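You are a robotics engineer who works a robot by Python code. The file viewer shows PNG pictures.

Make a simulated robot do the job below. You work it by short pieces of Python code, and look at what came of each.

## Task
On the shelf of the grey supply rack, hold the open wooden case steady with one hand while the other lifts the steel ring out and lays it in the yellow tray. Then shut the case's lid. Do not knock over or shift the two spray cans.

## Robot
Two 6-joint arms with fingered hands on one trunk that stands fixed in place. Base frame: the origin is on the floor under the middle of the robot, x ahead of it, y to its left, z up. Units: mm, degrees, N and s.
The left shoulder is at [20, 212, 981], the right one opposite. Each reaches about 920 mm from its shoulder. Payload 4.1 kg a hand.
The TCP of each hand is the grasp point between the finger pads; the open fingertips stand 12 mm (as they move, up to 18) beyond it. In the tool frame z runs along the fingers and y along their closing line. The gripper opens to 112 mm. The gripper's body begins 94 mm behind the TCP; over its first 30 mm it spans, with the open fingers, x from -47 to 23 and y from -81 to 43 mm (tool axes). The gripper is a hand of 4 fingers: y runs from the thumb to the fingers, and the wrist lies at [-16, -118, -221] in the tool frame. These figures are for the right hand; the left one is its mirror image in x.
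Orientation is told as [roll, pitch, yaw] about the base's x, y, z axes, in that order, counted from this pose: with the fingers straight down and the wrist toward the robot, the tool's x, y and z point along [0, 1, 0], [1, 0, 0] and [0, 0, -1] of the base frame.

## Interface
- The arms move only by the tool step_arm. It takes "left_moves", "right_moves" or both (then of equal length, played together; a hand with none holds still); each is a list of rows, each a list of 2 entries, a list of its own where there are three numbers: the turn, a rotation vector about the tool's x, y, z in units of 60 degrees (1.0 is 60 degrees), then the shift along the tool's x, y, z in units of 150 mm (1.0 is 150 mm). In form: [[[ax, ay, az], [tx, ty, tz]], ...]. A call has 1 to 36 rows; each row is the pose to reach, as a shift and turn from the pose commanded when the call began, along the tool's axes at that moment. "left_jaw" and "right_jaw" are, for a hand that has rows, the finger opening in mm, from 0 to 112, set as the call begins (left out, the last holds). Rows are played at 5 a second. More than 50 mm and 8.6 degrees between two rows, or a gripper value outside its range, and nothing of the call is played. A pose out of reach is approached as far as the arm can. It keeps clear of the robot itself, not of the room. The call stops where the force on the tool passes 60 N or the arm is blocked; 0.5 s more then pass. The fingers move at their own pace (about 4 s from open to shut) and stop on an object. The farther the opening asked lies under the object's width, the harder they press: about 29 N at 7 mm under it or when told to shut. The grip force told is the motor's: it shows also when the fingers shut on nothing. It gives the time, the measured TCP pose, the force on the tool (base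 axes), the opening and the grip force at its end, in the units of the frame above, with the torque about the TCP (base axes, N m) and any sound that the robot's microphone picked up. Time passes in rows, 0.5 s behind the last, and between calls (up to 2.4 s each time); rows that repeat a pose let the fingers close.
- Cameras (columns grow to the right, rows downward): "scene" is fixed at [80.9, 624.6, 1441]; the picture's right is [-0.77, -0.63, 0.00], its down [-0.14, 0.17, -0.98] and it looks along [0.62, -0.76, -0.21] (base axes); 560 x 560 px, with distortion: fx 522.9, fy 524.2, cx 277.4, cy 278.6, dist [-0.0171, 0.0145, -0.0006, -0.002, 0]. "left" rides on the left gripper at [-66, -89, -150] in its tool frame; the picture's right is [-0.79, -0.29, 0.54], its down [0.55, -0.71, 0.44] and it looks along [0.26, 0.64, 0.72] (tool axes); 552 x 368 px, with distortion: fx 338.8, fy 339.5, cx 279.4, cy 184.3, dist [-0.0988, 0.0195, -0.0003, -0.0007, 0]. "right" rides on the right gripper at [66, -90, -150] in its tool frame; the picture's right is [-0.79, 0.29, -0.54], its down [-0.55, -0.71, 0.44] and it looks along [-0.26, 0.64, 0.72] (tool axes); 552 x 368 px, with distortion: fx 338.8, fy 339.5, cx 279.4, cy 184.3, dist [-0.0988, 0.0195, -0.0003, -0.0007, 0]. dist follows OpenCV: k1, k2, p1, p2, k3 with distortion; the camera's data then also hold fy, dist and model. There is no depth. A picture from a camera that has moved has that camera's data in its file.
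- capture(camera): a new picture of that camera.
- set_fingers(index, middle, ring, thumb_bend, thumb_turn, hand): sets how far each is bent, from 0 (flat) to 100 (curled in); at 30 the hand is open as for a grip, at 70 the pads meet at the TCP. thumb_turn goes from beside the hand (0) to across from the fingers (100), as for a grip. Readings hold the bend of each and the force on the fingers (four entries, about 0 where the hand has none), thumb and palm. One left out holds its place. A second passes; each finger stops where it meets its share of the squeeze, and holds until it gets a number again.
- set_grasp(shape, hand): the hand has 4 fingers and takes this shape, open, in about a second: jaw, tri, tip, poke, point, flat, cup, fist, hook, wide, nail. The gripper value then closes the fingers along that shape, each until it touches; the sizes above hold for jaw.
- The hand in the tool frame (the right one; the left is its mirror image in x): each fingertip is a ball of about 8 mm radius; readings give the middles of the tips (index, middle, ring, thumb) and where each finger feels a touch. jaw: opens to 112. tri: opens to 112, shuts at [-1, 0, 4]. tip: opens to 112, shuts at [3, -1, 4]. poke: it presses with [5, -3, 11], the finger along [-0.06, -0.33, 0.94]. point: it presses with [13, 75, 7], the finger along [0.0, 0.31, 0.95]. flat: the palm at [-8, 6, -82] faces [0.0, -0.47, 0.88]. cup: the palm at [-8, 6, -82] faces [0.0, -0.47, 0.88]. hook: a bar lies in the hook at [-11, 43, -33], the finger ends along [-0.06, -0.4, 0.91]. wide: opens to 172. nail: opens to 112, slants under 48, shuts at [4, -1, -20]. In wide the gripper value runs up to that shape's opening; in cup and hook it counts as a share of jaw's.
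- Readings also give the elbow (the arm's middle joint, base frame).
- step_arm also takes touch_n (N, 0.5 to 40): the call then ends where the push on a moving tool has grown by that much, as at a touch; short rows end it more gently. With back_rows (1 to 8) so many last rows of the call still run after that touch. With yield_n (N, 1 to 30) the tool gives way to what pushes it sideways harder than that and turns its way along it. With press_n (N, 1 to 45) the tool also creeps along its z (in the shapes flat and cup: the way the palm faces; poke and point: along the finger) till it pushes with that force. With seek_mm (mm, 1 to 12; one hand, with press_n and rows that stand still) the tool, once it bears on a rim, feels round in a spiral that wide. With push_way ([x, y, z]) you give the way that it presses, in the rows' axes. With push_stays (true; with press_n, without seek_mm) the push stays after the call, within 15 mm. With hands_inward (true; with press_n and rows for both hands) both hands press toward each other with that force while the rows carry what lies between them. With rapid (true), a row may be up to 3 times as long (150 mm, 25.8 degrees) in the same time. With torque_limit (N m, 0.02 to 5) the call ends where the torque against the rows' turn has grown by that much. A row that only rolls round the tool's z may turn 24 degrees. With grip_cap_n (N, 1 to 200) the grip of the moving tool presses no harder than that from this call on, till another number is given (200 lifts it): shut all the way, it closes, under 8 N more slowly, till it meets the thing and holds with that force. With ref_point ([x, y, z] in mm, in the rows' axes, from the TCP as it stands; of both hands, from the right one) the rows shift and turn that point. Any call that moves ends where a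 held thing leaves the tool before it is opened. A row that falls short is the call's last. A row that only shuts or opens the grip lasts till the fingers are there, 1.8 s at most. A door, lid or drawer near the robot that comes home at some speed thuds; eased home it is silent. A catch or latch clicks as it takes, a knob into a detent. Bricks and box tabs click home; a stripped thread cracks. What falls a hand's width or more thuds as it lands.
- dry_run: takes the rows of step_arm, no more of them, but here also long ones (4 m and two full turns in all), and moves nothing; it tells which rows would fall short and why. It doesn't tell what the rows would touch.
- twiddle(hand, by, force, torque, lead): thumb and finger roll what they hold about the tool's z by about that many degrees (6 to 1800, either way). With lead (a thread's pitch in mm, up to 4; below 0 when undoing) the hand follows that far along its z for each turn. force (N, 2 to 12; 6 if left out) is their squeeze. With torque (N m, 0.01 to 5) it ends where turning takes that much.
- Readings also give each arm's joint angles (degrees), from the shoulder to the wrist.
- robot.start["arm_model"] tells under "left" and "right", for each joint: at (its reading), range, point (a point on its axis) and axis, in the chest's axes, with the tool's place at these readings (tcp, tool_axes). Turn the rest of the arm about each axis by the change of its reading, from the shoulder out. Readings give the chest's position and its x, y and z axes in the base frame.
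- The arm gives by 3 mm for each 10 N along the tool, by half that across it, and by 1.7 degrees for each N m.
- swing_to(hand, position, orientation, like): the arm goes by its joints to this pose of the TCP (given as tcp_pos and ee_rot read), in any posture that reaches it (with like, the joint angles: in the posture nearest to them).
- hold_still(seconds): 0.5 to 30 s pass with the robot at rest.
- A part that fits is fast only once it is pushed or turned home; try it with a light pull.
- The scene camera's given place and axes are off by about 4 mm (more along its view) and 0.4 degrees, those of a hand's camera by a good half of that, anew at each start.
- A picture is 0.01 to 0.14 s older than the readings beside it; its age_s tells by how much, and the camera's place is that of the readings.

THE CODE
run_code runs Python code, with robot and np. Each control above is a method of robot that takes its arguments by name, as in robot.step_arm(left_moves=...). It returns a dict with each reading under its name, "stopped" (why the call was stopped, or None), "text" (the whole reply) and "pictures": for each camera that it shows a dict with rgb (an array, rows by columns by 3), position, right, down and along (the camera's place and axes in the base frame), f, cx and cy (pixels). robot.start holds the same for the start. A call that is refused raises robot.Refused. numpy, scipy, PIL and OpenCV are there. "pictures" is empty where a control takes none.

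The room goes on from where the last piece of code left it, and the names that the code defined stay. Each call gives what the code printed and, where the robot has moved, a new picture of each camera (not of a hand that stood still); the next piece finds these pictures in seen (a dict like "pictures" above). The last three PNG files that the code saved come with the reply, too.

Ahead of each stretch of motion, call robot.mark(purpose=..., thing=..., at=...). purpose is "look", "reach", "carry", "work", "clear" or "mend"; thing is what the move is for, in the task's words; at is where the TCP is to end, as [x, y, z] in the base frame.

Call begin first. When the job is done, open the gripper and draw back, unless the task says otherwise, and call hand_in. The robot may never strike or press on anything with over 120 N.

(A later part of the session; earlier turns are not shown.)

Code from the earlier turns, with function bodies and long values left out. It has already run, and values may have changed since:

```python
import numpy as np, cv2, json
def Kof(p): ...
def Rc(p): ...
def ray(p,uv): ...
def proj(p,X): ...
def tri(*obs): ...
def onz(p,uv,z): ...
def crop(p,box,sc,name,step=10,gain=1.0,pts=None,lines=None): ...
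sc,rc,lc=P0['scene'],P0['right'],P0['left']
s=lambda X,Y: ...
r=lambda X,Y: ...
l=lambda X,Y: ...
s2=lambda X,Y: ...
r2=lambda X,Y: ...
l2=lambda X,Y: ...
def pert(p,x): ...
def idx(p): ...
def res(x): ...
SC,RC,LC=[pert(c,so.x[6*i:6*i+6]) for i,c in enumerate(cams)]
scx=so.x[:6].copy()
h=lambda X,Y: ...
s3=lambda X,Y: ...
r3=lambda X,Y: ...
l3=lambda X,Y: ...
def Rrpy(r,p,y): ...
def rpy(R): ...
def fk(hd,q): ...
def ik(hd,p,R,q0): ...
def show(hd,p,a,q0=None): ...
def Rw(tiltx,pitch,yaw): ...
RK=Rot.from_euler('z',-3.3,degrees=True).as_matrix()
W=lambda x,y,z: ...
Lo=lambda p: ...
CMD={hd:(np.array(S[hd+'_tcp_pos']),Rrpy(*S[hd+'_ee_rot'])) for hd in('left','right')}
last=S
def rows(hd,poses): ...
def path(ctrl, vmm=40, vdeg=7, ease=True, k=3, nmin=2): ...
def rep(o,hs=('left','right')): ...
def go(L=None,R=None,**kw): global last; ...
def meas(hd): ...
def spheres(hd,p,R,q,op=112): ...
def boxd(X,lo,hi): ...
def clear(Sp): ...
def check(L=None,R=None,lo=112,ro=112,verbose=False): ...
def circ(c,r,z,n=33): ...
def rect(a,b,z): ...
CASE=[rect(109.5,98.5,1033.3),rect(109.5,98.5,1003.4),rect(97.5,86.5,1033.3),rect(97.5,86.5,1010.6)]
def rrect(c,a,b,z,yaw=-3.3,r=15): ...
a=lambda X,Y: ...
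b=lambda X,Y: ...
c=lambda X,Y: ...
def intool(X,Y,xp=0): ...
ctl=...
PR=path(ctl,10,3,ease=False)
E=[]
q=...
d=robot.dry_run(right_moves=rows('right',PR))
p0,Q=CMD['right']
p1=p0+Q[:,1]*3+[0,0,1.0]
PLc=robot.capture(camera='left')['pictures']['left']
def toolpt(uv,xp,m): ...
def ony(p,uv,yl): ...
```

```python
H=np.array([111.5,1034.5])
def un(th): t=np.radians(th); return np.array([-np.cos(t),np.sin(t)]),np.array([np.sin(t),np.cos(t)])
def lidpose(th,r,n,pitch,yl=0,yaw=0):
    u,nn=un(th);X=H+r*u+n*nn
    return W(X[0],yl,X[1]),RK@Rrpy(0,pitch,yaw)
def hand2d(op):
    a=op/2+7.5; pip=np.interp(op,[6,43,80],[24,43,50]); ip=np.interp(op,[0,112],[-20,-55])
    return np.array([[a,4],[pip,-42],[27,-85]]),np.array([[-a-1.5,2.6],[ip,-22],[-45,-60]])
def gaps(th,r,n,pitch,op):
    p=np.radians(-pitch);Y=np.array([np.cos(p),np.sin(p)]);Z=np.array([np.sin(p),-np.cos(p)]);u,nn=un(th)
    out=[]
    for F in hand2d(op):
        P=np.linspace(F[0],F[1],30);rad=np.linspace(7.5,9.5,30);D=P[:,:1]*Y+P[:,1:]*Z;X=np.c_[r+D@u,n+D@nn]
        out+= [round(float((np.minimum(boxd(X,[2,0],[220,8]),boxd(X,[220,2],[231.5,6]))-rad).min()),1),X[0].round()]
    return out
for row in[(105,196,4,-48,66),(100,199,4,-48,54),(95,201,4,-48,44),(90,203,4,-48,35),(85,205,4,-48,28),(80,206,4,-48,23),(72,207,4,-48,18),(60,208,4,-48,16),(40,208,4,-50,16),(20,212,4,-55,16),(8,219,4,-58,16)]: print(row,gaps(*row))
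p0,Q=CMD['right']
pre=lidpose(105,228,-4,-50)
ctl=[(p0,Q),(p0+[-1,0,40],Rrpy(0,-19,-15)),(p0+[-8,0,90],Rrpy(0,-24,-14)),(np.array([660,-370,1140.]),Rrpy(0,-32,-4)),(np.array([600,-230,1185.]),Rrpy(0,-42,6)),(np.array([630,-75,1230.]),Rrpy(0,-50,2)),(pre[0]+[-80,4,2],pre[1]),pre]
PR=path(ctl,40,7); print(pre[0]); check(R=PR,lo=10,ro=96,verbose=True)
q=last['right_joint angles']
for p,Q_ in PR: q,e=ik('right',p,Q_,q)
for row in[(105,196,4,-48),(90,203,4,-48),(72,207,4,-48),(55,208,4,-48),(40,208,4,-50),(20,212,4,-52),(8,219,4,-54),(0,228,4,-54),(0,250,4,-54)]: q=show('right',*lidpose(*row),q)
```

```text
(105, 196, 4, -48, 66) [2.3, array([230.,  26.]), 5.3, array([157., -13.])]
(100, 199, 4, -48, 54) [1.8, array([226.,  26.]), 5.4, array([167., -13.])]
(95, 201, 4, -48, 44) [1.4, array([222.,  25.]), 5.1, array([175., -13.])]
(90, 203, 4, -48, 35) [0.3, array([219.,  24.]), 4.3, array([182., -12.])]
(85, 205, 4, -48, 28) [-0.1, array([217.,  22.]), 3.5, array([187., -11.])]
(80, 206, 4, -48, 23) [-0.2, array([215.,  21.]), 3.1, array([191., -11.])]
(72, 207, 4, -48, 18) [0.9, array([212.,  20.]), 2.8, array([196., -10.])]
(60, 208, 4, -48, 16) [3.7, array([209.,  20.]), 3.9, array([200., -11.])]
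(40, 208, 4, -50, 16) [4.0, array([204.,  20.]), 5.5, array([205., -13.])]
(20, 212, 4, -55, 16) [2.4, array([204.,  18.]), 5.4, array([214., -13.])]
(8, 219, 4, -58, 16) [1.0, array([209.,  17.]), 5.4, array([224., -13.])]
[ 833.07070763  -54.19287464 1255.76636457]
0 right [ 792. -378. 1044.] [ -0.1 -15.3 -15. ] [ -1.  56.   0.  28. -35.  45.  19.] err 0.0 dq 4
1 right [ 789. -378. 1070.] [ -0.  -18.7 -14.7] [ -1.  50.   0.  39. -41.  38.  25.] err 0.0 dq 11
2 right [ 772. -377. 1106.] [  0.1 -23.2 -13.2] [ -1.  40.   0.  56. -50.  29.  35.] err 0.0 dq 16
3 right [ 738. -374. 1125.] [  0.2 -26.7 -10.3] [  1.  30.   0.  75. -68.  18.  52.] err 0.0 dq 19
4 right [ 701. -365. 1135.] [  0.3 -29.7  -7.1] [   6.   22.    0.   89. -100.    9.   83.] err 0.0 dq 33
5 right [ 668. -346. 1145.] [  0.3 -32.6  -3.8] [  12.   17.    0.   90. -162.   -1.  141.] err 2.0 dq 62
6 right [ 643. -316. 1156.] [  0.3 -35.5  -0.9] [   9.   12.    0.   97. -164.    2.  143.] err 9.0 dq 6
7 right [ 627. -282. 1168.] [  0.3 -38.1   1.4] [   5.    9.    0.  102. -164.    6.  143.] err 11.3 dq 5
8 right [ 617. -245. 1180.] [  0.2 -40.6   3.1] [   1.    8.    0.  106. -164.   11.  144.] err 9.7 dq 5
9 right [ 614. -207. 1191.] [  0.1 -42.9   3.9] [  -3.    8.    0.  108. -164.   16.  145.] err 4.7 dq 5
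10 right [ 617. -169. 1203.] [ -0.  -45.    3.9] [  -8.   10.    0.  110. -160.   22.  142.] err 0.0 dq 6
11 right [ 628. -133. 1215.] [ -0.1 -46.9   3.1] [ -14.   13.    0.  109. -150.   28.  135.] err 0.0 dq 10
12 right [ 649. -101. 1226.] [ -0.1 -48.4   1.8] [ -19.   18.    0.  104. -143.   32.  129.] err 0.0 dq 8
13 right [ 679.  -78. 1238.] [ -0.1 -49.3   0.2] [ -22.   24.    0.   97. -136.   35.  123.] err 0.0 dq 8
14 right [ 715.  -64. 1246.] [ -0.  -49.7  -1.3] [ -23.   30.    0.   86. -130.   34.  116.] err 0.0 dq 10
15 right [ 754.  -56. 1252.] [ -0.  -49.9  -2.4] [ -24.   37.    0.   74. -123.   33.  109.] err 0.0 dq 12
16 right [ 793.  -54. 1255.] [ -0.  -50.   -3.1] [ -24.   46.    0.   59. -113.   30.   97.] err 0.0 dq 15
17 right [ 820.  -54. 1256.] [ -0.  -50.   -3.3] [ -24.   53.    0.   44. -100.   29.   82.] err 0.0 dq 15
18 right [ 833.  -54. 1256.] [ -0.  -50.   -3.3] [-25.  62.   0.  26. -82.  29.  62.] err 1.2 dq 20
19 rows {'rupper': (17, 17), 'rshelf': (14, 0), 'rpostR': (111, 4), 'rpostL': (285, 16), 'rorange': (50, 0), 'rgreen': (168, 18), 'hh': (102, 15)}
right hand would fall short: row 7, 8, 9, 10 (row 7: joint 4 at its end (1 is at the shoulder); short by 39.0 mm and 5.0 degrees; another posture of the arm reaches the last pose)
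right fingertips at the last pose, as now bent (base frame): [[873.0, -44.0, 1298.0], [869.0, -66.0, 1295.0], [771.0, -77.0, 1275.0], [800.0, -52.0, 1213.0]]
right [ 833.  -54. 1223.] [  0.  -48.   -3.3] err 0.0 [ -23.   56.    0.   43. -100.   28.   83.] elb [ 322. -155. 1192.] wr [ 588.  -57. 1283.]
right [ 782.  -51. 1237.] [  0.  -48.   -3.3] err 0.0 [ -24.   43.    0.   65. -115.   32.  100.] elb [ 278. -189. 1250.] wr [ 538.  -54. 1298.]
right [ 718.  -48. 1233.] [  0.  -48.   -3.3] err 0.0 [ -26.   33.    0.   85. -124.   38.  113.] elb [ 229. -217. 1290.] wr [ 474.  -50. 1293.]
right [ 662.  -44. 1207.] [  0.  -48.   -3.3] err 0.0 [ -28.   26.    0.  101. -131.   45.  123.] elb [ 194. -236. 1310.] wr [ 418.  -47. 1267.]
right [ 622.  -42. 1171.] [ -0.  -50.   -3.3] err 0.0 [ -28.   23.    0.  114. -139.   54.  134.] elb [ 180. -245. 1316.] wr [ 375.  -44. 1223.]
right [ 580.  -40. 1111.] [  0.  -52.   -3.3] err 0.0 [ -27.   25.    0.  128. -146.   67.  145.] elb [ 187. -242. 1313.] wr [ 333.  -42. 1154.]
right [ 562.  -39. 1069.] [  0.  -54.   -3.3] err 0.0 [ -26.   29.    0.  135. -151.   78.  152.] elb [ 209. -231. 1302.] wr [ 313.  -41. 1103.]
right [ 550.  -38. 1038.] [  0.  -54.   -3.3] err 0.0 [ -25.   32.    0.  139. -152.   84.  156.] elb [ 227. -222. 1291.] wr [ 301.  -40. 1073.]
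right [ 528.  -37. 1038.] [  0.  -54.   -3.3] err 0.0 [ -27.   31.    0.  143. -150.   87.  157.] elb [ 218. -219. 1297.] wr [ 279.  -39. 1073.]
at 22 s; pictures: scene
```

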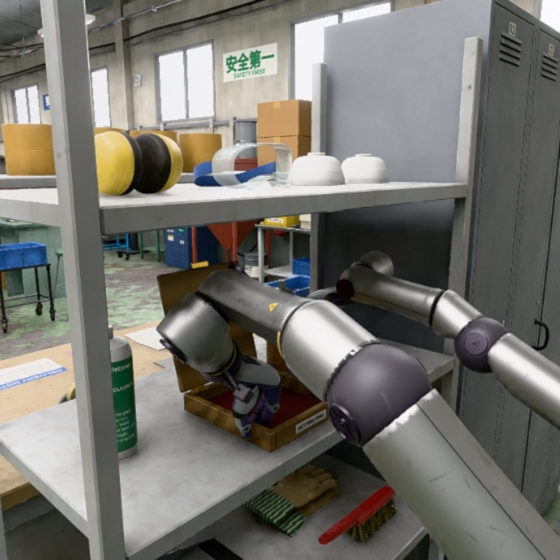

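```python
pre=lidpose(105,211,-9,-57)
ctl=[(p0,Q),(p0+[0,0,45],Rrpy(0,-19,-15)),(p0+[-5,0,95],Rrpy(0,-24,-15)),(np.array([670,-365,1135.]),Rrpy(0,-24,-20)),(np.array([605,-230,1165.]),Rrpy(0,-32,-14)),(np.array([630,-75,1210.]),Rrpy(0,-47,-3)),(pre[0]+[-80,4,2],pre[1]),pre]
PR=path(ctl,40,7); print(pre[0],gaps(105,211,-9,-57,66)); check(R=PR,lo=10,ro=90,verbose=True)
for p,Q_ in PR[:6]: print('thumb back',(p+Q_@[0,-68,6]).round(),(p+Q_@[0,-55,11]).round())
```

```text
[ 823.85645902  -53.66158441 1240.63972075] [9.3, array([248.,   7.]), 12.0, array([170., -20.])]
0 right [ 792. -378. 1044.] [ -0.1 -15.1 -15. ] [ -1.  58.   0.  23. -34.  48.  17.] err 0.0 dq 1
1 right [ 791. -378. 1070.] [ -0.  -18.1 -15. ] [ -1.  52.   0.  34. -39.  41.  23.] err 0.0 dq 11
2 right [ 779. -377. 1106.] [ -0.  -21.9 -15.4] [ -2.  44.   0.  49. -48.  34.  34.] err 0.0 dq 14
3 right [ 746. -373. 1125.] [ -0.  -23.6 -16.7] [ -2.  34.   0.  67. -65.  29.  52.] err 0.0 dq 19
4 right [ 710. -363. 1133.] [  0.  -24.4 -17.9] [ -2.  26.   0.  82. -79.  27.  68.] err 0.0 dq 16
5 right [ 677. -343. 1139.] [  0.1 -25.4 -18.2] [ -3.  20.   0.  92. -90.  28.  81.] err 0.0 dq 13
6 right [ 652. -314. 1146.] [  0.1 -27.1 -17.5] [ -6.  16.   0. 100. -99.  29.  91.] err 0.0 dq 10
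7 right [ 634. -281. 1154.] [  0.2 -29.2 -16.1] [  -9.   14.    0.  106. -106.   32.   99.] err 0.0 dq 8
8 right [ 623. -245. 1163.] [  0.3 -31.8 -14.3] [ -13.   12.    0.  109. -111.   34.  105.] err 0.0 dq 6
9 right [ 618. -207. 1173.] [  0.4 -34.7 -12.2] [ -16.   12.    0.  111. -116.   37.  110.] err 0.0 dq 5
10 right [ 620. -170. 1183.] [  0.5 -38.1  -9.9] [ -19.   14.    0.  112. -121.   39.  115.] err 0.0 dq 5
11 right [ 629. -134. 1195.] [  0.5 -41.8  -7.6] [ -22.   16.    0.  110. -126.   41.  119.] err 0.0 dq 5
12 right [ 647. -102. 1207.] [  0.4 -45.8  -5.6] [ -23.   20.    0.  106. -131.   42.  122.] err 0.0 dq 5
13 right [ 675.  -79. 1219.] [  0.2 -49.7  -4.3] [ -24.   25.    0.  100. -135.   42.  125.] err 0.0 dq 6
14 right [ 709.  -64. 1230.] [  0.1 -53.   -3.6] [ -23.   30.    0.   92. -138.   41.  126.] err 0.0 dq 8
15 right [ 747.  -56. 1237.] [  0.  -55.3  -3.4] [ -22.   36.    0.   82. -139.   39.  125.] err 0.0 dq 10
16 right [ 785.  -53. 1240.] [  0.  -56.6  -3.3] [ -21.   43.    0.   70. -138.   35.  122.] err 0.0 dq 12
17 right [ 811.  -53. 1241.] [ -0.  -57.   -3.3] [ -20.   48.    0.   61. -135.   32.  118.] err 0.0 dq 9
18 right [ 824.  -54. 1241.] [  0.  -57.   -3.3] [ -20.   51.    0.   55. -132.   30.  114.] err 0.0 dq 6
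19 rows {'rupper': (39, 4), 'rshelf': (15, 0), 'rpostR': (135, 1), 'rpostL': (283, 16), 'rorange': (50, 0), 'rgreen': (162, 18), 'hh': (78, 16)}
every row is in reach
right fingertips at the last pose, as now bent (base frame): [[858.0, -44.0, 1287.0], [855.0, -65.0, 1284.0], [760.0, -76.0, 1253.0], [796.0, -52.0, 1194.0]]
thumb back [ 731. -362. 1020.] [ 744. -365. 1019.]
thumb back [ 730. -362. 1043.] [ 744. -366. 1042.]
thumb back [ 720. -361. 1075.] [ 734. -365. 1075.]
thumb back [ 689. -356. 1092.] [ 702. -360. 1093.]
thumb back [ 653. -344. 1099.] [ 666. -349. 1100.]
thumb back [ 621. -325. 1104.] [ 634. -329. 1105.]
at 22 s; pictures: scene
```

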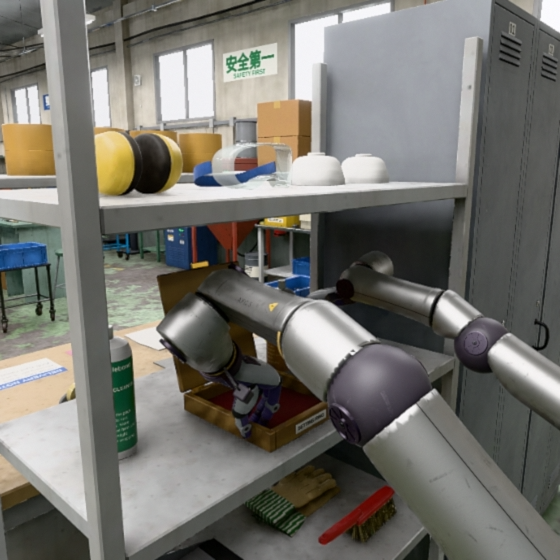

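```python
ctl[1]=(p0+[0,0,50],Rrpy(0,-20,-15)); ctl[2]=(p0+[4,0,108],Rrpy(0,-25,-15))
PR=path(ctl,38,7)
print([(p+Q_@[0,-68,6]).round() for p,Q_ in PR[:5]])
d=robot.dry_run(right_moves=rows('right',PR));print(d['text'])
if d['text'].startswith('every row'):
    robot.mark(purpose='reach',thing="the case's lid",at=pre[0].tolist())
    o=go(R=PR)
```

```text
[array([ 731., -362., 1020.]), array([ 732., -362., 1041.]), array([ 729., -362., 1074.]), array([ 705., -358., 1096.]), array([ 670., -349., 1103.])]
every row is in reach
right fingertips at the last pose, as now bent (base frame): [[858.0, -44.0, 1287.0], [855.0, -65.0, 1284.0], [760.0, -76.0, 1253.0], [796.0, -52.0, 1194.0]]
t 26.0 stopped None {}
left {'tcp_pos': [610.1, 51.0, 1025.0], 'ee_rot': [14.2, -5.7, -95.0], 'force': [-0.8, -1.2, 0.3], 'wrist_torque': [0.04, -0.01, -0.09], 'gripper_width': 6.1, 'gripper_force': 18.5, 'shape': 'jaw', 'bend': [69.0, 69.0, 68.0, 67.0, 100.0], 'finger forces': [8.9, 5.8, 3.5, 0.0, 17.2, 0.0], 'fingertips': [[-6.8, 9.3, 4.5], [11.0, 10.6, 3.7], [29.4, 9.8, 0.4], [0.2, -13.0, 2.7]], 'touch': [[-7.0, 5.9, 4.5], [10.5, 4.9, 2.8], [29.1, 4.8, -0.3], [0.0, -6.7, 4.5]], 'joint angles': [-16.2, 45.2, 0.0, 49.0, 21.7, 72.0, -88.7], 'elbow': [298.8, 215.5, 1231.9]}
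right {'tcp_pos': [823.0, -53.2, 1241.3], 'ee_rot': [0.1, -57.1, -3.3], 'force': [0.2, 0.3, 0.0], 'wrist_torque': [0.01, 0.02, -0.01], 'gripper_width': 95.8, 'gripper_force': 0.1, 'shape': 'tri', 'bend': [36.0, 36.0, 94.0, 35.0, 98.0], 'finger forces': [0.0, 0.0, 0.1, 0.0, 0.1, 0.0], 'fingertips': [[11.1, 56.0, 4.6], [-9.6, 54.9, 3.7], [-26.9, -21.8, -46.8], [0.5, -57.1, 3.5]], 'joint angles': [-19.7, 50.3, 0.0, 55.8, -133.2, 29.7, 115.3], 'elbow': [310.4, -186.6, 1214.2]}
at 26 s; pictures: scene, right
```

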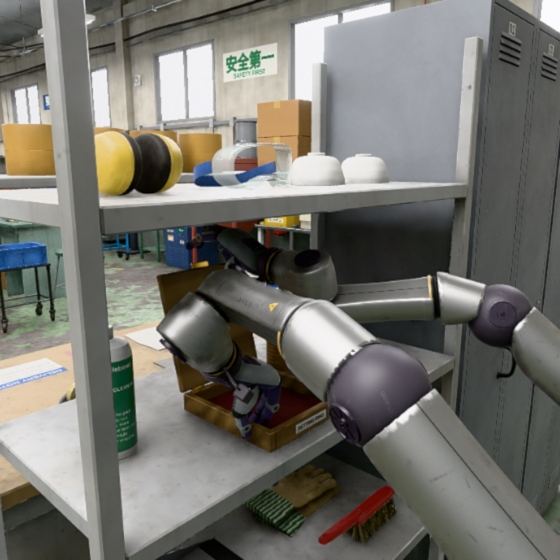

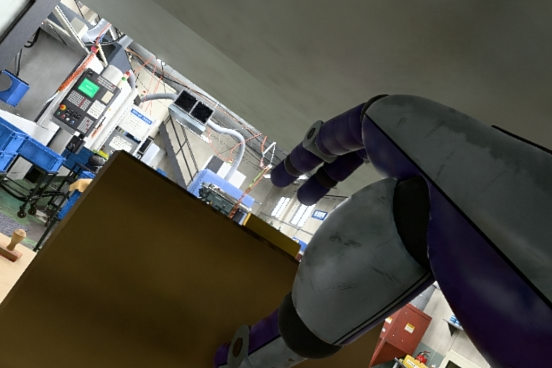

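```python
P3=dict(seen)
def LP(th,r,n,y): return lidpose(th,r,n,0,y)[0]
def LID(th): return [[LP(th,2,0,98.5),LP(th,220,0,98.5),LP(th,220,0,-98.5),LP(th,2,0,-98.5)],[LP(th,2,8,98.5),LP(th,220,8,98.5),LP(th,220,8,-98.5)],[LP(th,220,2,20),LP(th,231.5,2,20),LP(th,231.5,2,-20),LP(th,220,2,-20)]]
crop(P3['right'],(80,110,360,300),4,'c1.png',gain=1.8,lines=LID(105),step=20)
crop(pert(P3['scene'],scx),(140,200,350,330),5,'c2.png',gain=1.8,lines=LID(105),step=20)
print(Lo(tri((P3['right'],(115.5,150.5)),(SC,(158.5,276)))[0]),Lo(tri((P3['right'],(251,212.5)),(SC,(190.8,262.5)))[0]))
print(Lo(LP(105,220,0,98.5)),Lo(LP(105,231.5,2,20)))
```

```text
[ 167.9892726    98.83402395 1244.7       ] [ 176.11737313   18.66898181 1257.        ]
[ 168.44018992   98.5        1247.00368178] [ 173.34846059   20.         1257.5941907 ]
at 26 s; pictures: c1.png, c2.png
```

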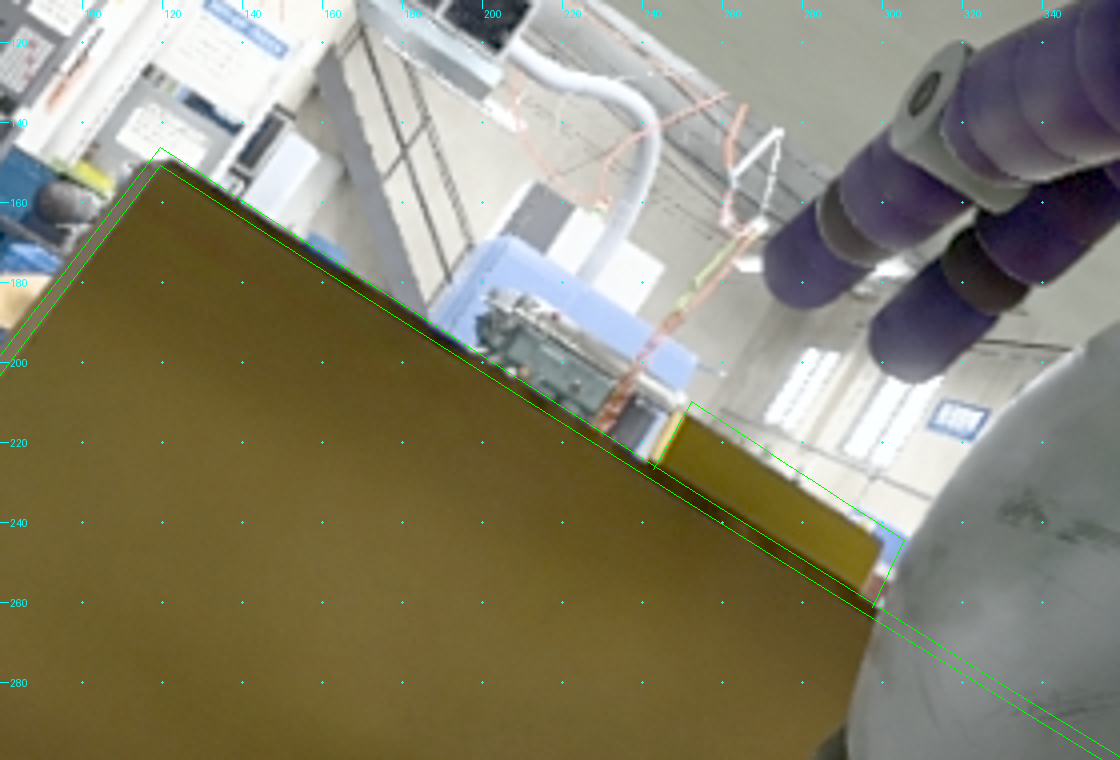

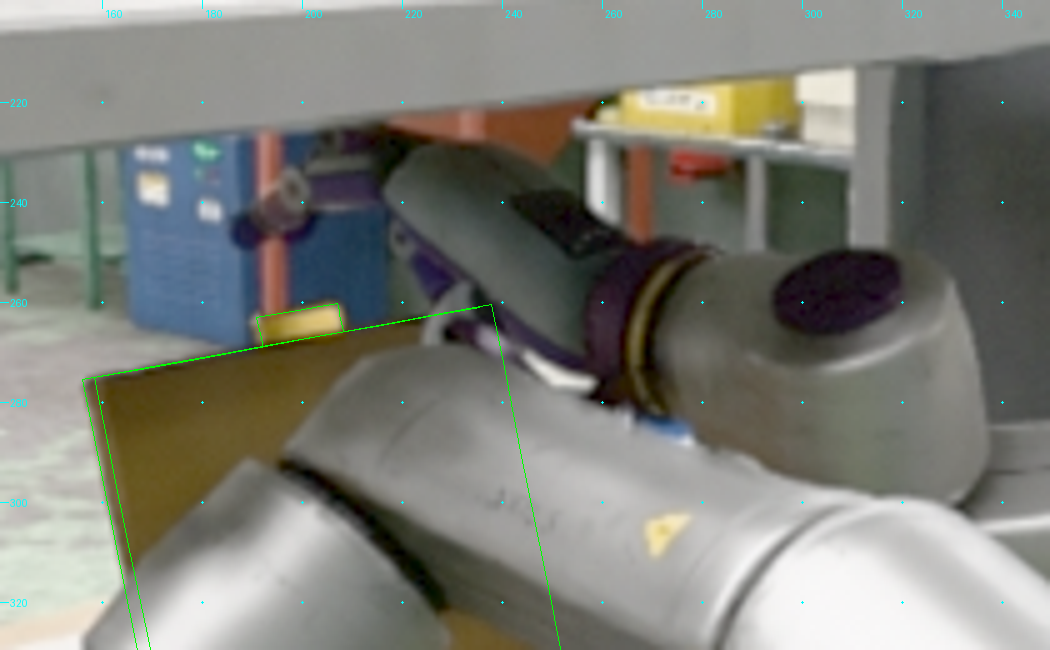

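```python
def sched(keys,ts):
    K=np.array(keys,float); return [lidpose(*[np.interp(t,K[:,0],K[:,j]) for j in range(1,5)]) for t in ts]
PR=sched([(0,105,211,-9,-57),(1,105,210,-6,-56),(3,105,205,2,-52),(5,105,198,6,-48),(6,105,196,5.5,-47)],range(1,7))
robot.mark(purpose='reach',thing="the case's lid",at=PR[-1][0].tolist())
o=go(R=PR,right_jaw=64,grip_cap_n=8)
if not o['stopped'] and np.linalg.norm(o['right_force'])<4 and max(o['right_finger forces'])<3:
    PR=sched([(0,105,196,5.5,-47),(1,103,197,4.5,-47),(2,99.5,199,4,-47),(3,95,201,4,-47),(4,90,202.5,4,-47),(5,85,204,4,-47),(6,80,205,4,-47),(7,76,206,4,-47),(8,73,206,4,-47),(9,71,206,4,-47)],range(1,10))
    robot.mark(purpose='work',thing="shut the case's lid",at=PR[-1][0].tolist())
    o=go(R=PR,right_jaw=18)
```

```text
t 27.7 stopped None {}
left {'tcp_pos': [610.1, 51.1, 1025.0], 'ee_rot': [14.2, -5.7, -95.0], 'force': [-1.2, -1.5, 0.1], 'wrist_torque': [0.02, -0.02, -0.08], 'gripper_width': 6.1, 'gripper_force': 18.5, 'shape': 'jaw', 'bend': [69.0, 69.0, 68.0, 67.0, 100.0], 'finger forces': [9.0, 5.6, 3.6, 0.1, 17.1, 0.0], 'fingertips': [[-6.8, 9.3, 4.5], [11.0, 10.6, 3.7], [29.4, 9.8, 0.4], [0.2, -13.0, 2.7]], 'touch': [[-6.5, 6.1, 3.6], [11.0, 5.1, 3.1], [29.4, 5.4, 0.3], [-0.3, -7.3, 3.9]], 'joint angles': [-16.2, 45.3, 0.0, 49.0, 21.7, 72.0, -88.7], 'elbow': [298.0, 215.9, 1232.1]}
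right {'tcp_pos': [832.4, -52.3, 1223.1], 'ee_rot': [0.0, -47.2, -3.0], 'force': [-0.3, -1.3, -1.0], 'wrist_torque': [-0.04, 0.01, 0.02], 'gripper_width': 64.6, 'gripper_force': 0.0, 'shape': 'tri', 'bend': [47.0, 47.0, 94.0, 47.0, 99.0], 'finger forces': [0.0, 0.0, 0.1, 0.1, 0.1, 0.0], 'fingertips': [[10.0, 39.9, 4.9], [-10.7, 39.8, 3.9], [-26.9, -21.8, -46.8], [0.1, -39.7, 4.8]], 'joint angles': [-23.3, 56.7, 0.0, 41.0, -95.0, 28.3, 77.9], 'elbow': [325.5, -147.7, 1188.3]}
t 29.9 stopped None {}
left {'tcp_pos': [610.1, 50.8, 1024.8], 'ee_rot': [14.2, -5.7, -95.0], 'force': [-0.2, -1.7, -0.3], 'wrist_torque': [0.03, -0.04, -0.11], 'gripper_width': 7.1, 'gripper_force': 17.9, 'shape': 'jaw', 'bend': [70.0, 69.0, 69.0, 67.0, 100.0], 'finger forces': [9.1, 5.3, 4.3, 0.1, 17.1, 0.0], 'fingertips': [[-6.8, 9.3, 4.5], [11.0, 10.6, 3.7], [29.4, 9.8, 0.4], [0.2, -13.0, 2.7]], 'touch': [[-7.5, 4.8, 3.3], [11.5, 3.2, 2.4], [29.4, 4.9, 0.0], [0.5, -7.2, 4.3]], 'joint angles': [-16.2, 45.3, 0.0, 49.0, 21.7, 71.9, -88.8], 'elbow': [299.3, 216.1, 1228.7]}
right {'tcp_pos': [713.4, -46.1, 1230.7], 'ee_rot': [-0.1, -47.2, -3.0], 'force': [-2.3, 0.8, 0.8], 'wrist_torque': [-0.05, 0.01, 0.01], 'gripper_width': 22.3, 'gripper_force': 8.0, 'shape': 'tri', 'bend': [64.0, 66.0, 100.0, 63.0, 100.0], 'finger forces': [0.0, 1.9, 0.1, 0.1, 2.4, 0.0], 'fingertips': [[7.8, 18.3, 3.0], [-11.3, 14.9, 2.9], [-27.1, -23.6, -62.8], [0.3, -12.9, 1.2]], 'touch': [None, [-11.8, 9.3, 0.5], None, [1.0, -6.6, 5.6]], 'joint angles': [-26.2, 32.4, 0.0, 86.0, -123.3, 38.1, 112.4], 'elbow': [227.9, -217.2, 1290.3]}
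at 30 s; pictures: scene, right
```

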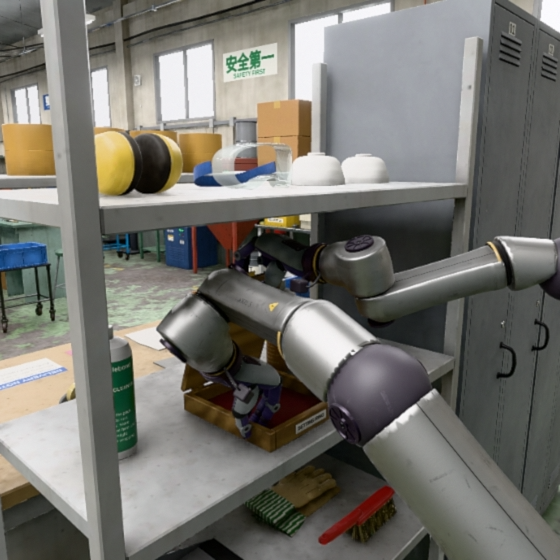

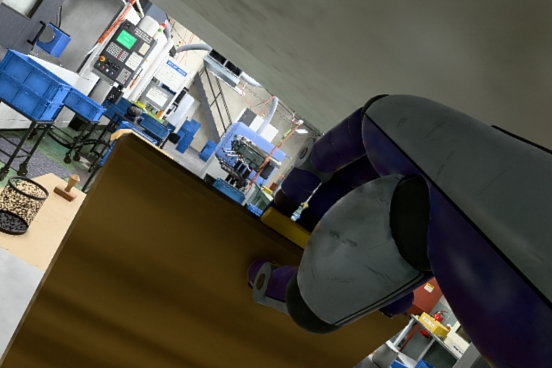

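```python
CMD['left']=meas('left'); pl0,Ql=CMD['left']
def blocked(Sp,X):
    o=SC['position'];d=np.array(X)-o;L=np.linalg.norm(d);d/=L
    t=np.clip((Sp[:,:3]-o)@d,0,L);return round((np.linalg.norm(Sp[:,:3]-o-t[:,None]*d,axis=1)-Sp[:,3]).min())
for e,a in[((420,190,1085),(0,-10,-40)),((400,240,1085),(0,-20,-50)),((380,200,1200),(0,-5,-40)),((350,190,1300),(0,-3,-40)),((380,300,1080),(5,-20,-60)),((380,170,1080),(5,-30,-50)),((330,190,1060),(5,-30,-50))]:
    ctl=[(pl0,Ql),(pl0+[0,0,45],Ql),(pl0+[-40,30,58],Ql),(np.array([e[0]+40,e[1]-30,1090.]),Rrpy(a[0]+4,a[1],a[2]-15)),(np.array(e,float),Rrpy(*a))]
    PL=path(ctl,40,7);q=last['left_joint angles'];em=0
    for p,Q_ in PL: q,er=ik('left',p,Q_,q);em=max(em,er)
    Sp=spheres('left',*PL[-1],q,44)
    print(e,a,len(PL),round(em,1),q.round(),[blocked(Sp,X) for X in([550,-38,1035],[563,60,1035],[757,205,1010],[755,-204,1100],[720,-375,1030])])
crop(seen['right'],(80,110,380,340),4,'c1.png',gain=1.8,lines=LID(71),step=20)
```

```text
(420, 190, 1085) (0, -10, -40) 12 0.0 [-16.  -4.   0. 112.   5.  35. -33.] [-21, -5, 108, -8, -24]
(400, 240, 1085) (0, -20, -50) 11 0.0 [  6.  -5.   0. 106.  37.  51. -79.] [-22, -29, 40, 33, 18]
(380, 200, 1200) (0, -5, -40) 12 0.0 [-27.  -7.   0.  94.  -6.  62. -18.] [-1, 38, 163, -8, -12]
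(350, 190, 1300) (0, -3, -40) 14 0.0 [-38.  -2.   0.  70. -12.  85.  -9.] [84, 121, 197, 26, 17]
(380, 300, 1080) (5, -20, -60) 12 0.0 [ 19.  -3.   0.  99.  40.  67. -96.] [-4, -7, 10, 42, 29]
(380, 170, 1080) (5, -30, -50) 11 0.0 [ -1. -11.   0. 122.  55.  35. -95.] [-3, 21, 129, 86, 62]
(330, 190, 1060) (5, -30, -50) 12 0.0 [   9.  -18.    0.  129.   59.   42. -104.] [37, 55, 156, 127, 103]
at 30 s; pictures: c1.png
```

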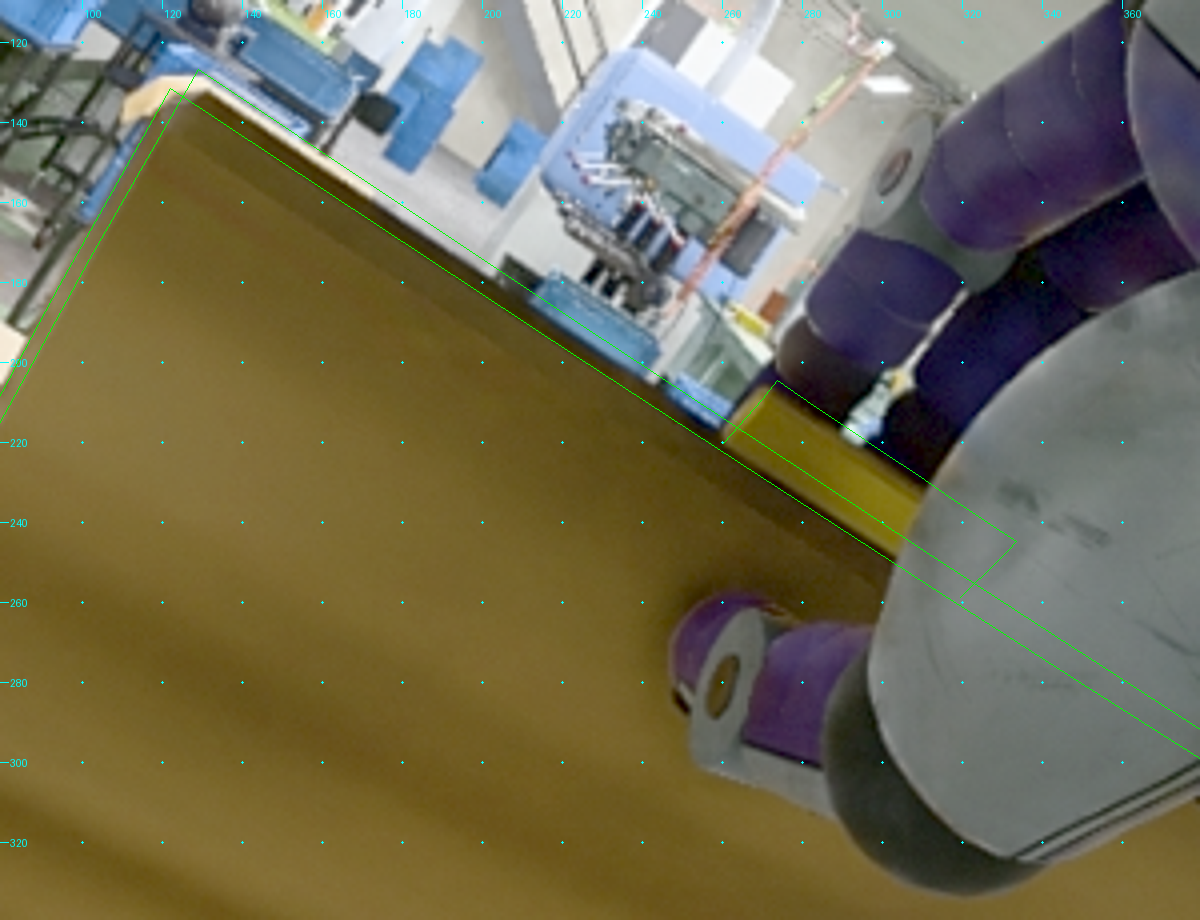

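```python
e,a=(335,205,1060),(5,-30,-50)
ctl=[(pl0,Ql),(pl0+[0,0,48],Ql),(pl0+[-35,35,62],Ql),(np.array([400,185,1090.]),Rrpy(a[0]+4,a[1],a[2]-15)),(np.array(e,float),Rrpy(*a))]
PL=path(ctl,40,7,nmin=15)
w=np.array([min(1,(i+1)/4,(15-i)/4) for i in range(15)]); ths=71-60*np.cumsum(w)/w.sum()
PR=[lidpose(t,np.interp(t,[11,30,71],[212,207,206]),np.interp(t,[11,55,71],[7,7,4]),np.interp(t,[11,45,71],[-54,-48,-47])) for t in ths]
print(gaps(11,212,7,-54,24),[p.round() for p,_ in PL[:5]])
check(PL,PR,lo=44,ro=24)
```

```text
[7.5, array([200.,  23.]), 3.8, array([219., -13.])] [array([ 610.,   51., 1034.]), array([ 607.,   54., 1052.]), array([ 593.,   65., 1072.]), array([ 572.,   80., 1080.]), array([ 550.,   96., 1083.])]
15 rows {'lupper': (46, 3), 'lshelf': (16, 0), 'lpostR': (516, 0), 'lpostL': (33, 4), 'lorange': (198, 0), 'lgreen': (97, 0), 'rupper': (42, 0), 'rshelf': (51, 14), 'rpostR': (336, 0), 'rpostL': (277, 0), 'rorange': (90, 0), 'rgreen': (206, 0), 'hh': (53, 6)}
every row is in reach
left fingertips at the last pose, as now bent (base frame): [[337.0, 193.0, 1061.0], [351.0, 205.0, 1063.0], [363.0, 218.0, 1067.0], [329.0, 213.0, 1051.0]]
right fingertips at the last pose, as now bent (base frame): [[585.0, -31.0, 1094.0], [582.0, -50.0, 1092.0], [505.0, -61.0, 1099.0], [565.0, -37.0, 1070.0]]
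at 30 s; pictures: scene
```

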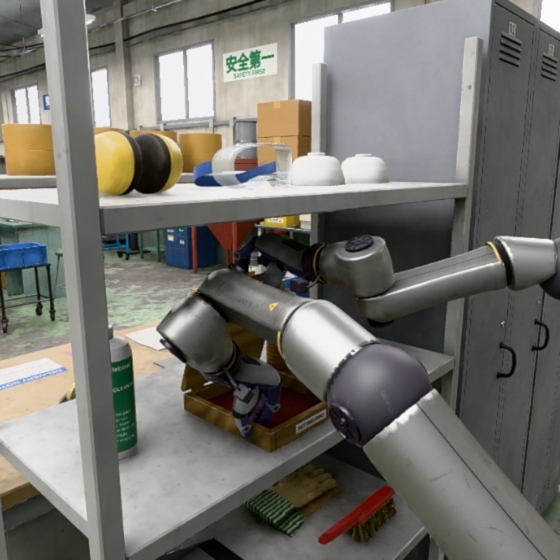

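```python
ctl=[(pl0,Ql),(pl0+[0,0,52],Ql),(pl0+[-40,8,64],Ql),(np.array([400,160,1090.]),Rrpy(a[0]+4,a[1],a[2]-15)),(np.array(e,float),Rrpy(*a))]
PL=path(ctl,40,7,nmin=15); print([p.round() for p,_ in PL[:5]])
check(PL,PR,lo=44,ro=24)
robot.mark(purpose='clear',thing='wooden case',at=pl0.tolist())
o=go(L=[CMD['left']],left_jaw=40)
robot.mark(purpose='work',thing="shut the case's lid (left hand draws back)",at=PR[-1][0].tolist())
o=go(PL,PR,right_jaw=24,left_jaw=44)
```

```text
[array([ 610.,   51., 1034.]), array([ 607.,   52., 1052.]), array([ 593.,   56., 1074.]), array([ 569.,   67., 1083.]), array([ 544.,   79., 1086.])]
15 rows {'lupper': (44, 3), 'lshelf': (16, 0), 'lpostR': (516, 0), 'lpostL': (51, 4), 'lorange': (198, 0), 'lgreen': (97, 0), 'rupper': (42, 0), 'rshelf': (51, 14), 'rpostR': (336, 0), 'rpostL': (277, 0), 'rorange': (90, 0), 'rgreen': (206, 0), 'hh': (37, 6)}
every row is in reach
left fingertips at the last pose, as now bent (base frame): [[337.0, 193.0, 1061.0], [351.0, 205.0, 1063.0], [363.0, 218.0, 1067.0], [329.0, 213.0, 1051.0]]
right fingertips at the last pose, as now bent (base frame): [[585.0, -31.0, 1094.0], [582.0, -50.0, 1092.0], [505.0, -61.0, 1099.0], [565.0, -37.0, 1070.0]]
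t 31.8 stopped None {}
left {'tcp_pos': [610.2, 51.2, 1025.0], 'ee_rot': [14.1, -5.8, -94.9], 'force': [-0.1, 0.2, 0.4], 'mean force': [-0.31, -0.7, -0.09], 'wrist_torque': [0.01, 0.0, 0.01], 'gripper_width': 37.4, 'gripper_force': 0.0, 'shape': 'jaw', 'bend': [56.0, 56.0, 56.0, 56.0, 100.0], 'finger forces': [0.0, 0.0, 0.1, 0.0, 0.1, 0.0], 'fingertips': [[-7.6, 27.0, 3.9], [10.9, 26.8, 4.1], [31.0, 29.1, -0.1], [1.3, -29.8, 4.3]], 'joint angles': [-16.1, 45.2, 0.0, 49.1, 21.7, 71.9, -88.7], 'elbow': [299.3, 216.1, 1228.7]}
right {'tcp_pos': [713.6, -46.4, 1230.6], 'ee_rot': [-0.1, -47.1, -3.1], 'force': [0.4, -0.7, -0.1], 'mean force': [-0.54, 0.3, 0.56], 'wrist_torque': [-0.02, 0.01, -0.02], 'gripper_width': 18.0, 'gripper_force': 1.0, 'shape': 'tri', 'bend': [63.0, 66.0, 97.0, 64.0, 100.0], 'finger forces': [0.0, 0.7, 0.0, 0.0, 1.1, 0.0], 'fingertips': [[8.3, 18.5, 4.0], [-11.2, 14.0, 3.7], [-27.0, -22.8, -52.0], [0.9, -14.9, 3.2]], 'touch': [None, [-10.9, 8.5, 1.2], None, [1.1, -8.9, 5.7]], 'joint angles': [-26.2, 32.4, 0.0, 85.9, -123.1, 38.1, 112.2], 'elbow': [225.0, -215.9, 1291.4]}
t 35.3 stopped None {}
left {'tcp_pos': [336.2, 206.4, 1059.8], 'ee_rot': [5.1, -30.3, -50.0], 'force': [0.6, 0.4, -0.2], 'wrist_torque': [-0.01, -0.03, 0.01], 'gripper_width': 42.7, 'gripper_force': 0.0, 'shape': 'jaw', 'bend': [54.0, 54.0, 54.0, 55.0, 100.0], 'finger forces': [0.1, 0.0, 0.1, 0.0, 0.1, 0.1], 'fingertips': [[-9.0, 29.0, 3.1], [11.6, 30.2, 4.2], [31.0, 31.0, -0.1], [0.0, -30.7, 3.3]], 'joint angles': [13.2, -16.1, 0.0, 126.8, 59.6, 46.3, -106.9], 'elbow': [-49.4, 321.9, 1330.6]}
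right {'tcp_pos': [571.4, -37.8, 1081.7], 'ee_rot': [-0.5, -54.2, -2.6], 'force': [-0.2, 0.0, -1.7], 'wrist_torque': [0.02, 0.03, 0.02], 'gripper_width': 22.2, 'gripper_force': 0.1, 'shape': 'tri', 'bend': [62.0, 62.0, 95.0, 63.0, 100.0], 'finger forces': [0.0, 0.1, 0.1, 0.0, 0.8, 0.0], 'fingertips': [[7.6, 19.8, 4.1], [-10.9, 19.3, 4.1], [-27.0, -22.1, -47.1], [-0.1, -19.7, 3.8]], 'touch': [None, None, None, [0.2, -13.4, -0.8]], 'joint angles': [-25.8, 28.1, 0.0, 132.8, -150.7, 75.5, 150.5], 'elbow': [205.7, -234.3, 1307.2]}
at 35 s; pictures: scene, right, left
```

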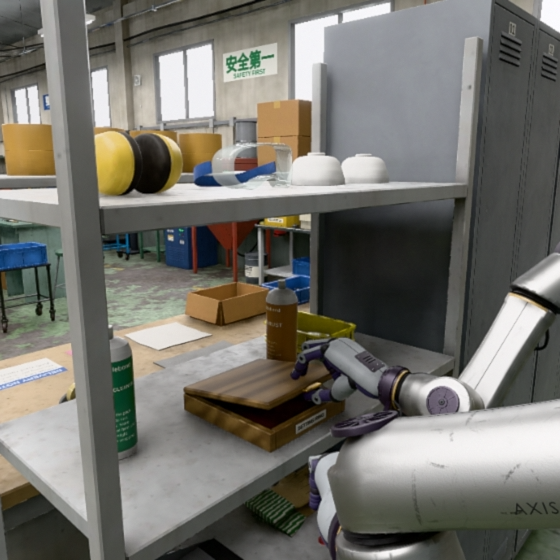

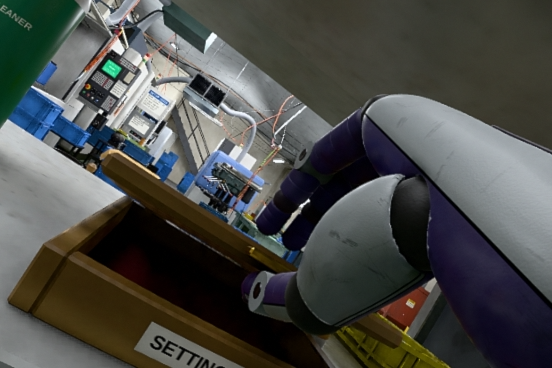

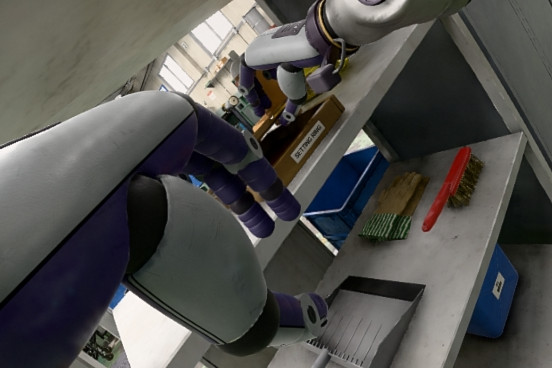

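```python
P4=dict(seen); pm,Rm=meas('right')
tips=[pm+Rm@np.array(t) for t in last['right_fingertips']]+[pm+Rm@np.array(t) for t in last['right_touch'] if t]
print(Lo(np.array(tips)).round(1),Lo(pm),Lo(CMD['right'][0]))
crop(P4['right'],(0,130,420,368),3,'c1.png',gain=2,lines=LID(9.5)+CASE[:2],step=20,pts=tips)
crop(pert(P4['scene'],scx),(255,325,385,455),8,'c2.png',gain=1.8,lines=CASE[:1],step=20,pts=tips)
crop(P4['left'],(225,40,365,180),7,'c3.png',gain=1.8,lines=CASE[:1],step=20,pts=tips)
```

```text
[[ -80.7    9.  1095.3]
 [ -80.9   -9.5 1095. ]
 [-146.5  -25.9 1091.5]
 [-104.     1.1 1063.5]
 [-104.     1.4 1071.3]] [ -95.53341051    1.30287258 1081.7       ] [-9.52692999e+01  2.61193108e-15  1.08182290e+03]
at 35 s; pictures: c1.png, c2.png, c3.png
```

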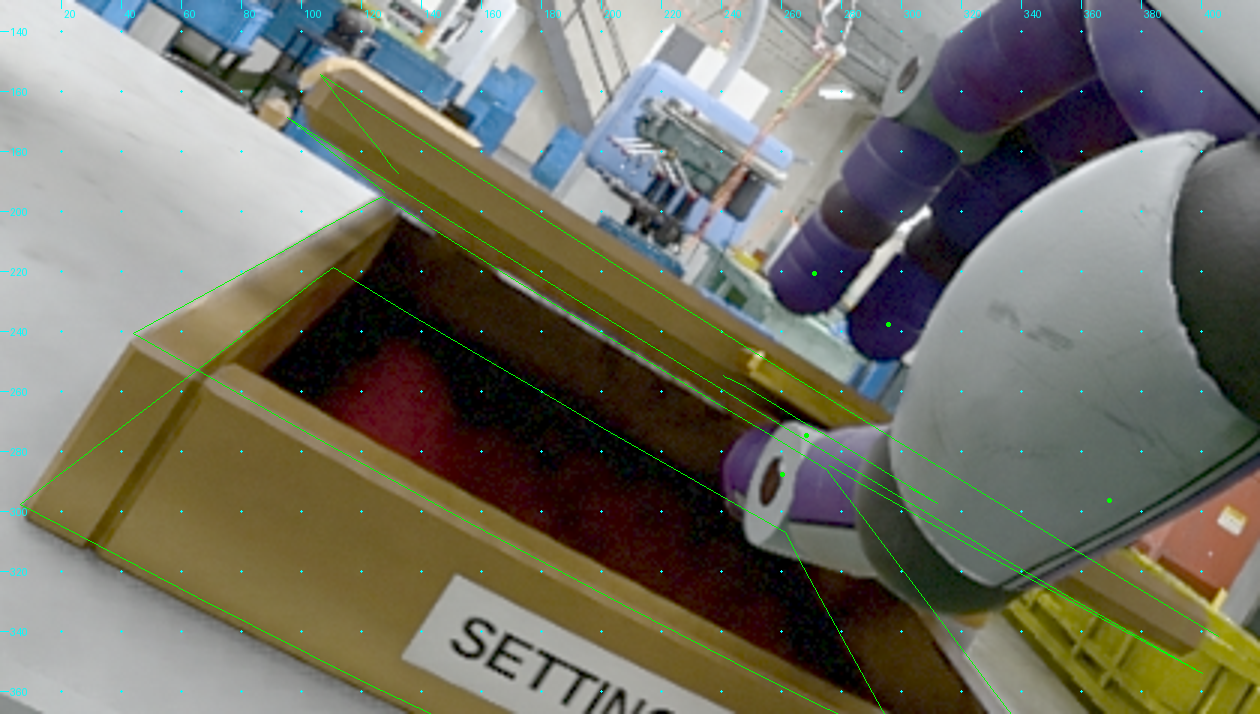

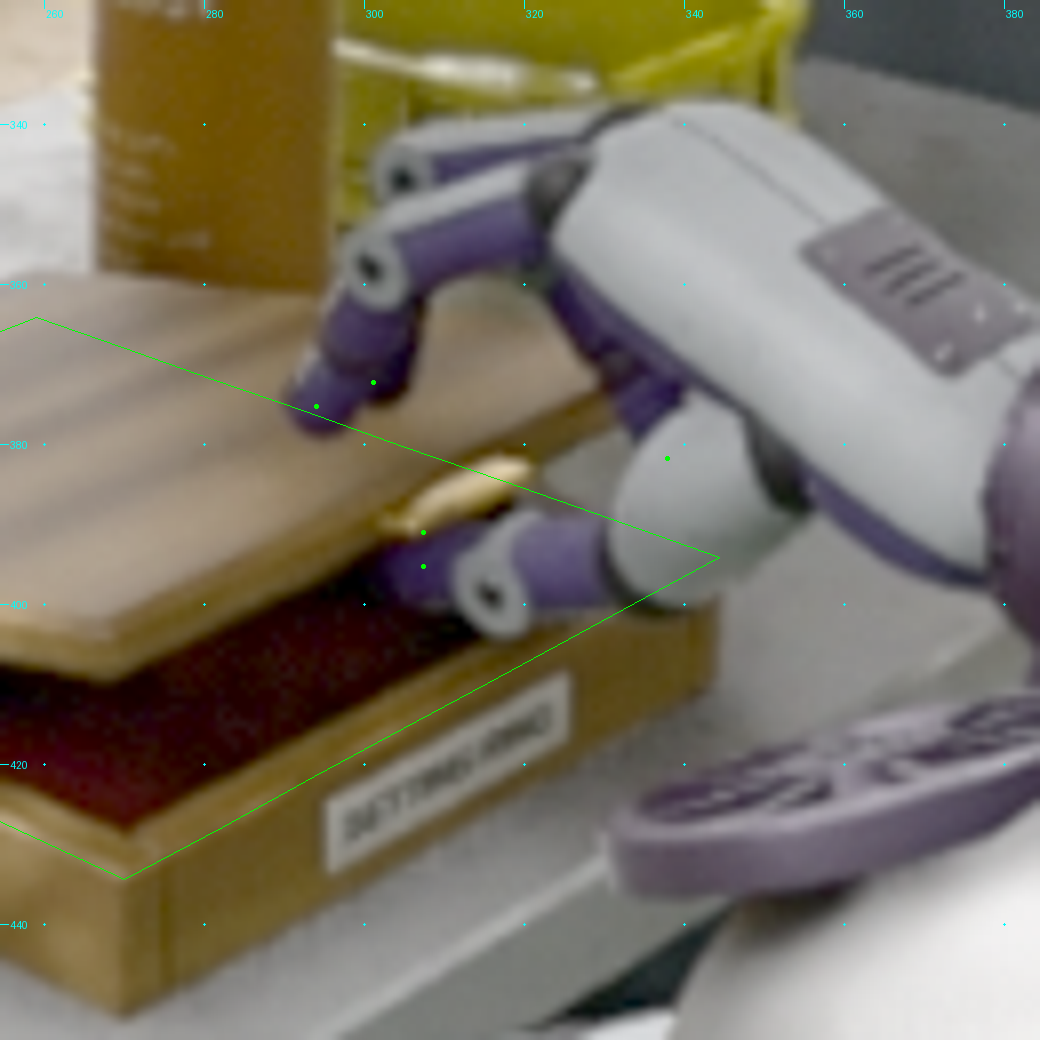

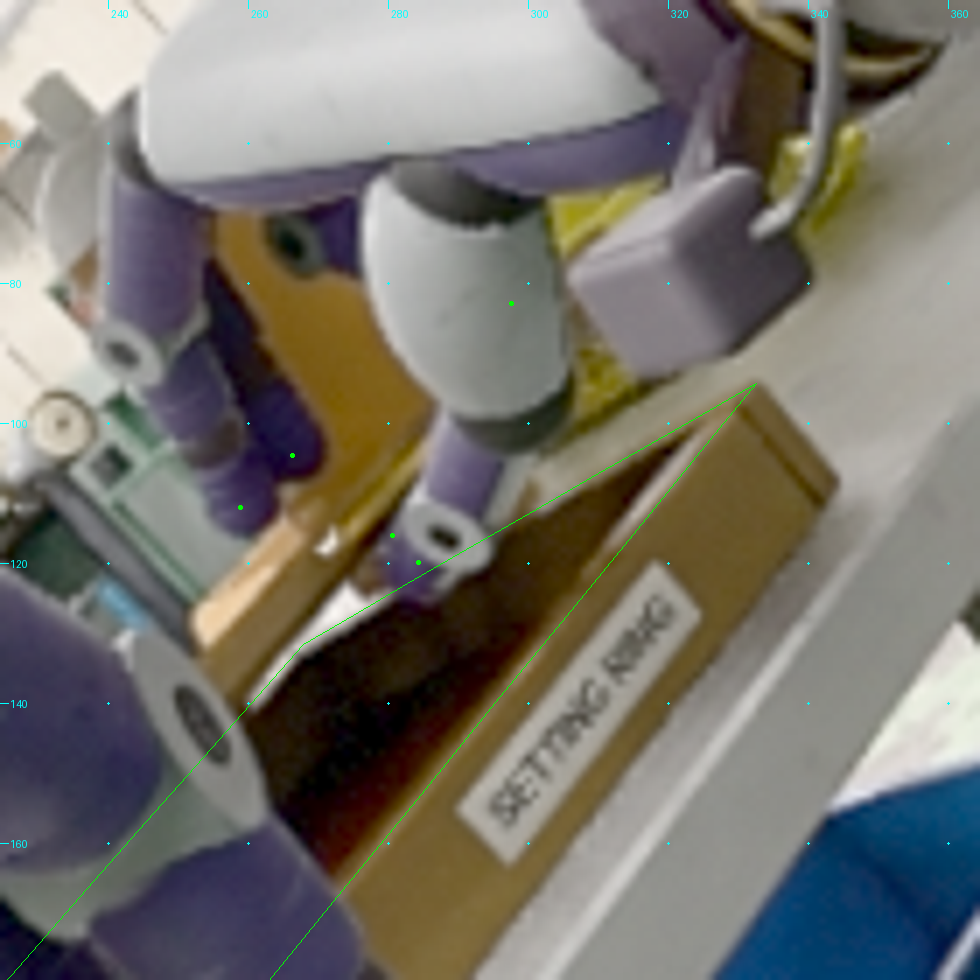

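```python
p0,Q=CMD['right']
th=[(-106,1061),(-110,1056.5),(-115,1051.5),(-118.3,1046),(-119.2,1041),(-119.4,1037),(-119.4,1034),(-119.4,1031.5),(-119.5,1029),(-120,1026.5)]
PR=[(p0+RK@np.array([x+104,-1,z-1063.5]),Q) for x,z in th]
robot.mark(purpose='work',thing="shut the case's lid",at=PR[-1][0].tolist())
o=go(R=PR,touch_n=4); print(o['text'][-300:])
```

```text
t 37.9 stopped None {}
left {'tcp_pos': [336.4, 206.2, 1059.8], 'ee_rot': [5.1, -30.2, -50.1], 'force': [-0.6, 0.2, 0.5], 'wrist_torque': [0.0, -0.01, -0.01], 'gripper_width': 42.7, 'gripper_force': 0.0, 'shape': 'jaw', 'bend': [54.0, 54.0, 54.0, 55.0, 100.0], 'finger forces': [0.0, 0.0, 0.1, 0.1, 0.0, 0.1], 'fingertips': [[-9.0, 29.0, 3.1], [11.6, 30.2, 4.2], [31.0, 31.0, -0.1], [0.0, -30.7, 3.3]], 'joint angles': [13.1, -16.1, 0.0, 126.7, 59.4, 46.2, -106.7], 'elbow': [-45.9, 321.9, 1332.6]}
right {'tcp_pos': [556.7, -38.8, 1045.9], 'ee_rot': [-0.4, -54.2, -2.7], 'force': [0.1, -0.5, -0.5], 'wrist_torque': [-0.03, 0.01, -0.05], 'gripper_width': 23.1, 'gripper_force': 0.0, 'shape': 'tri', 'bend': [62.0, 62.0, 95.0, 62.0, 100.0], 'finger forces': [0.0, 0.0, 0.1, 0.0, 0.0, 0.1], 'fingertips': [[7.6, 19.8, 4.1], [-10.9, 19.3, 4.1], [-27.0, -22.1, -47.1], [0.4, -19.3, 3.4]], 'joint angles': [-24.8, 31.7, 0.0, 137.8, -152.4, 83.0, 154.9], 'elbow': [226.6, -223.7, 1292.0]}
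-22.1, -47.1], [0.4, -19.3, 3.4]]
right_joint angles: [-24.8, 31.7, 0.0, 137.8, -152.4, 83.0, 154.9]
right_elbow: [226.6, -223.7, 1292.0]
right joints allow a turn about the tool's z of: [20.0, -10.0]
chest position: [-0.1, -0.3, 979.7]
chest axes: [[1.0, 0.0, 0.0], [0.0, 1.0, 0.0], [0.0, 0.0, 1.0]]
at 38 s; pictures: scene, right
```

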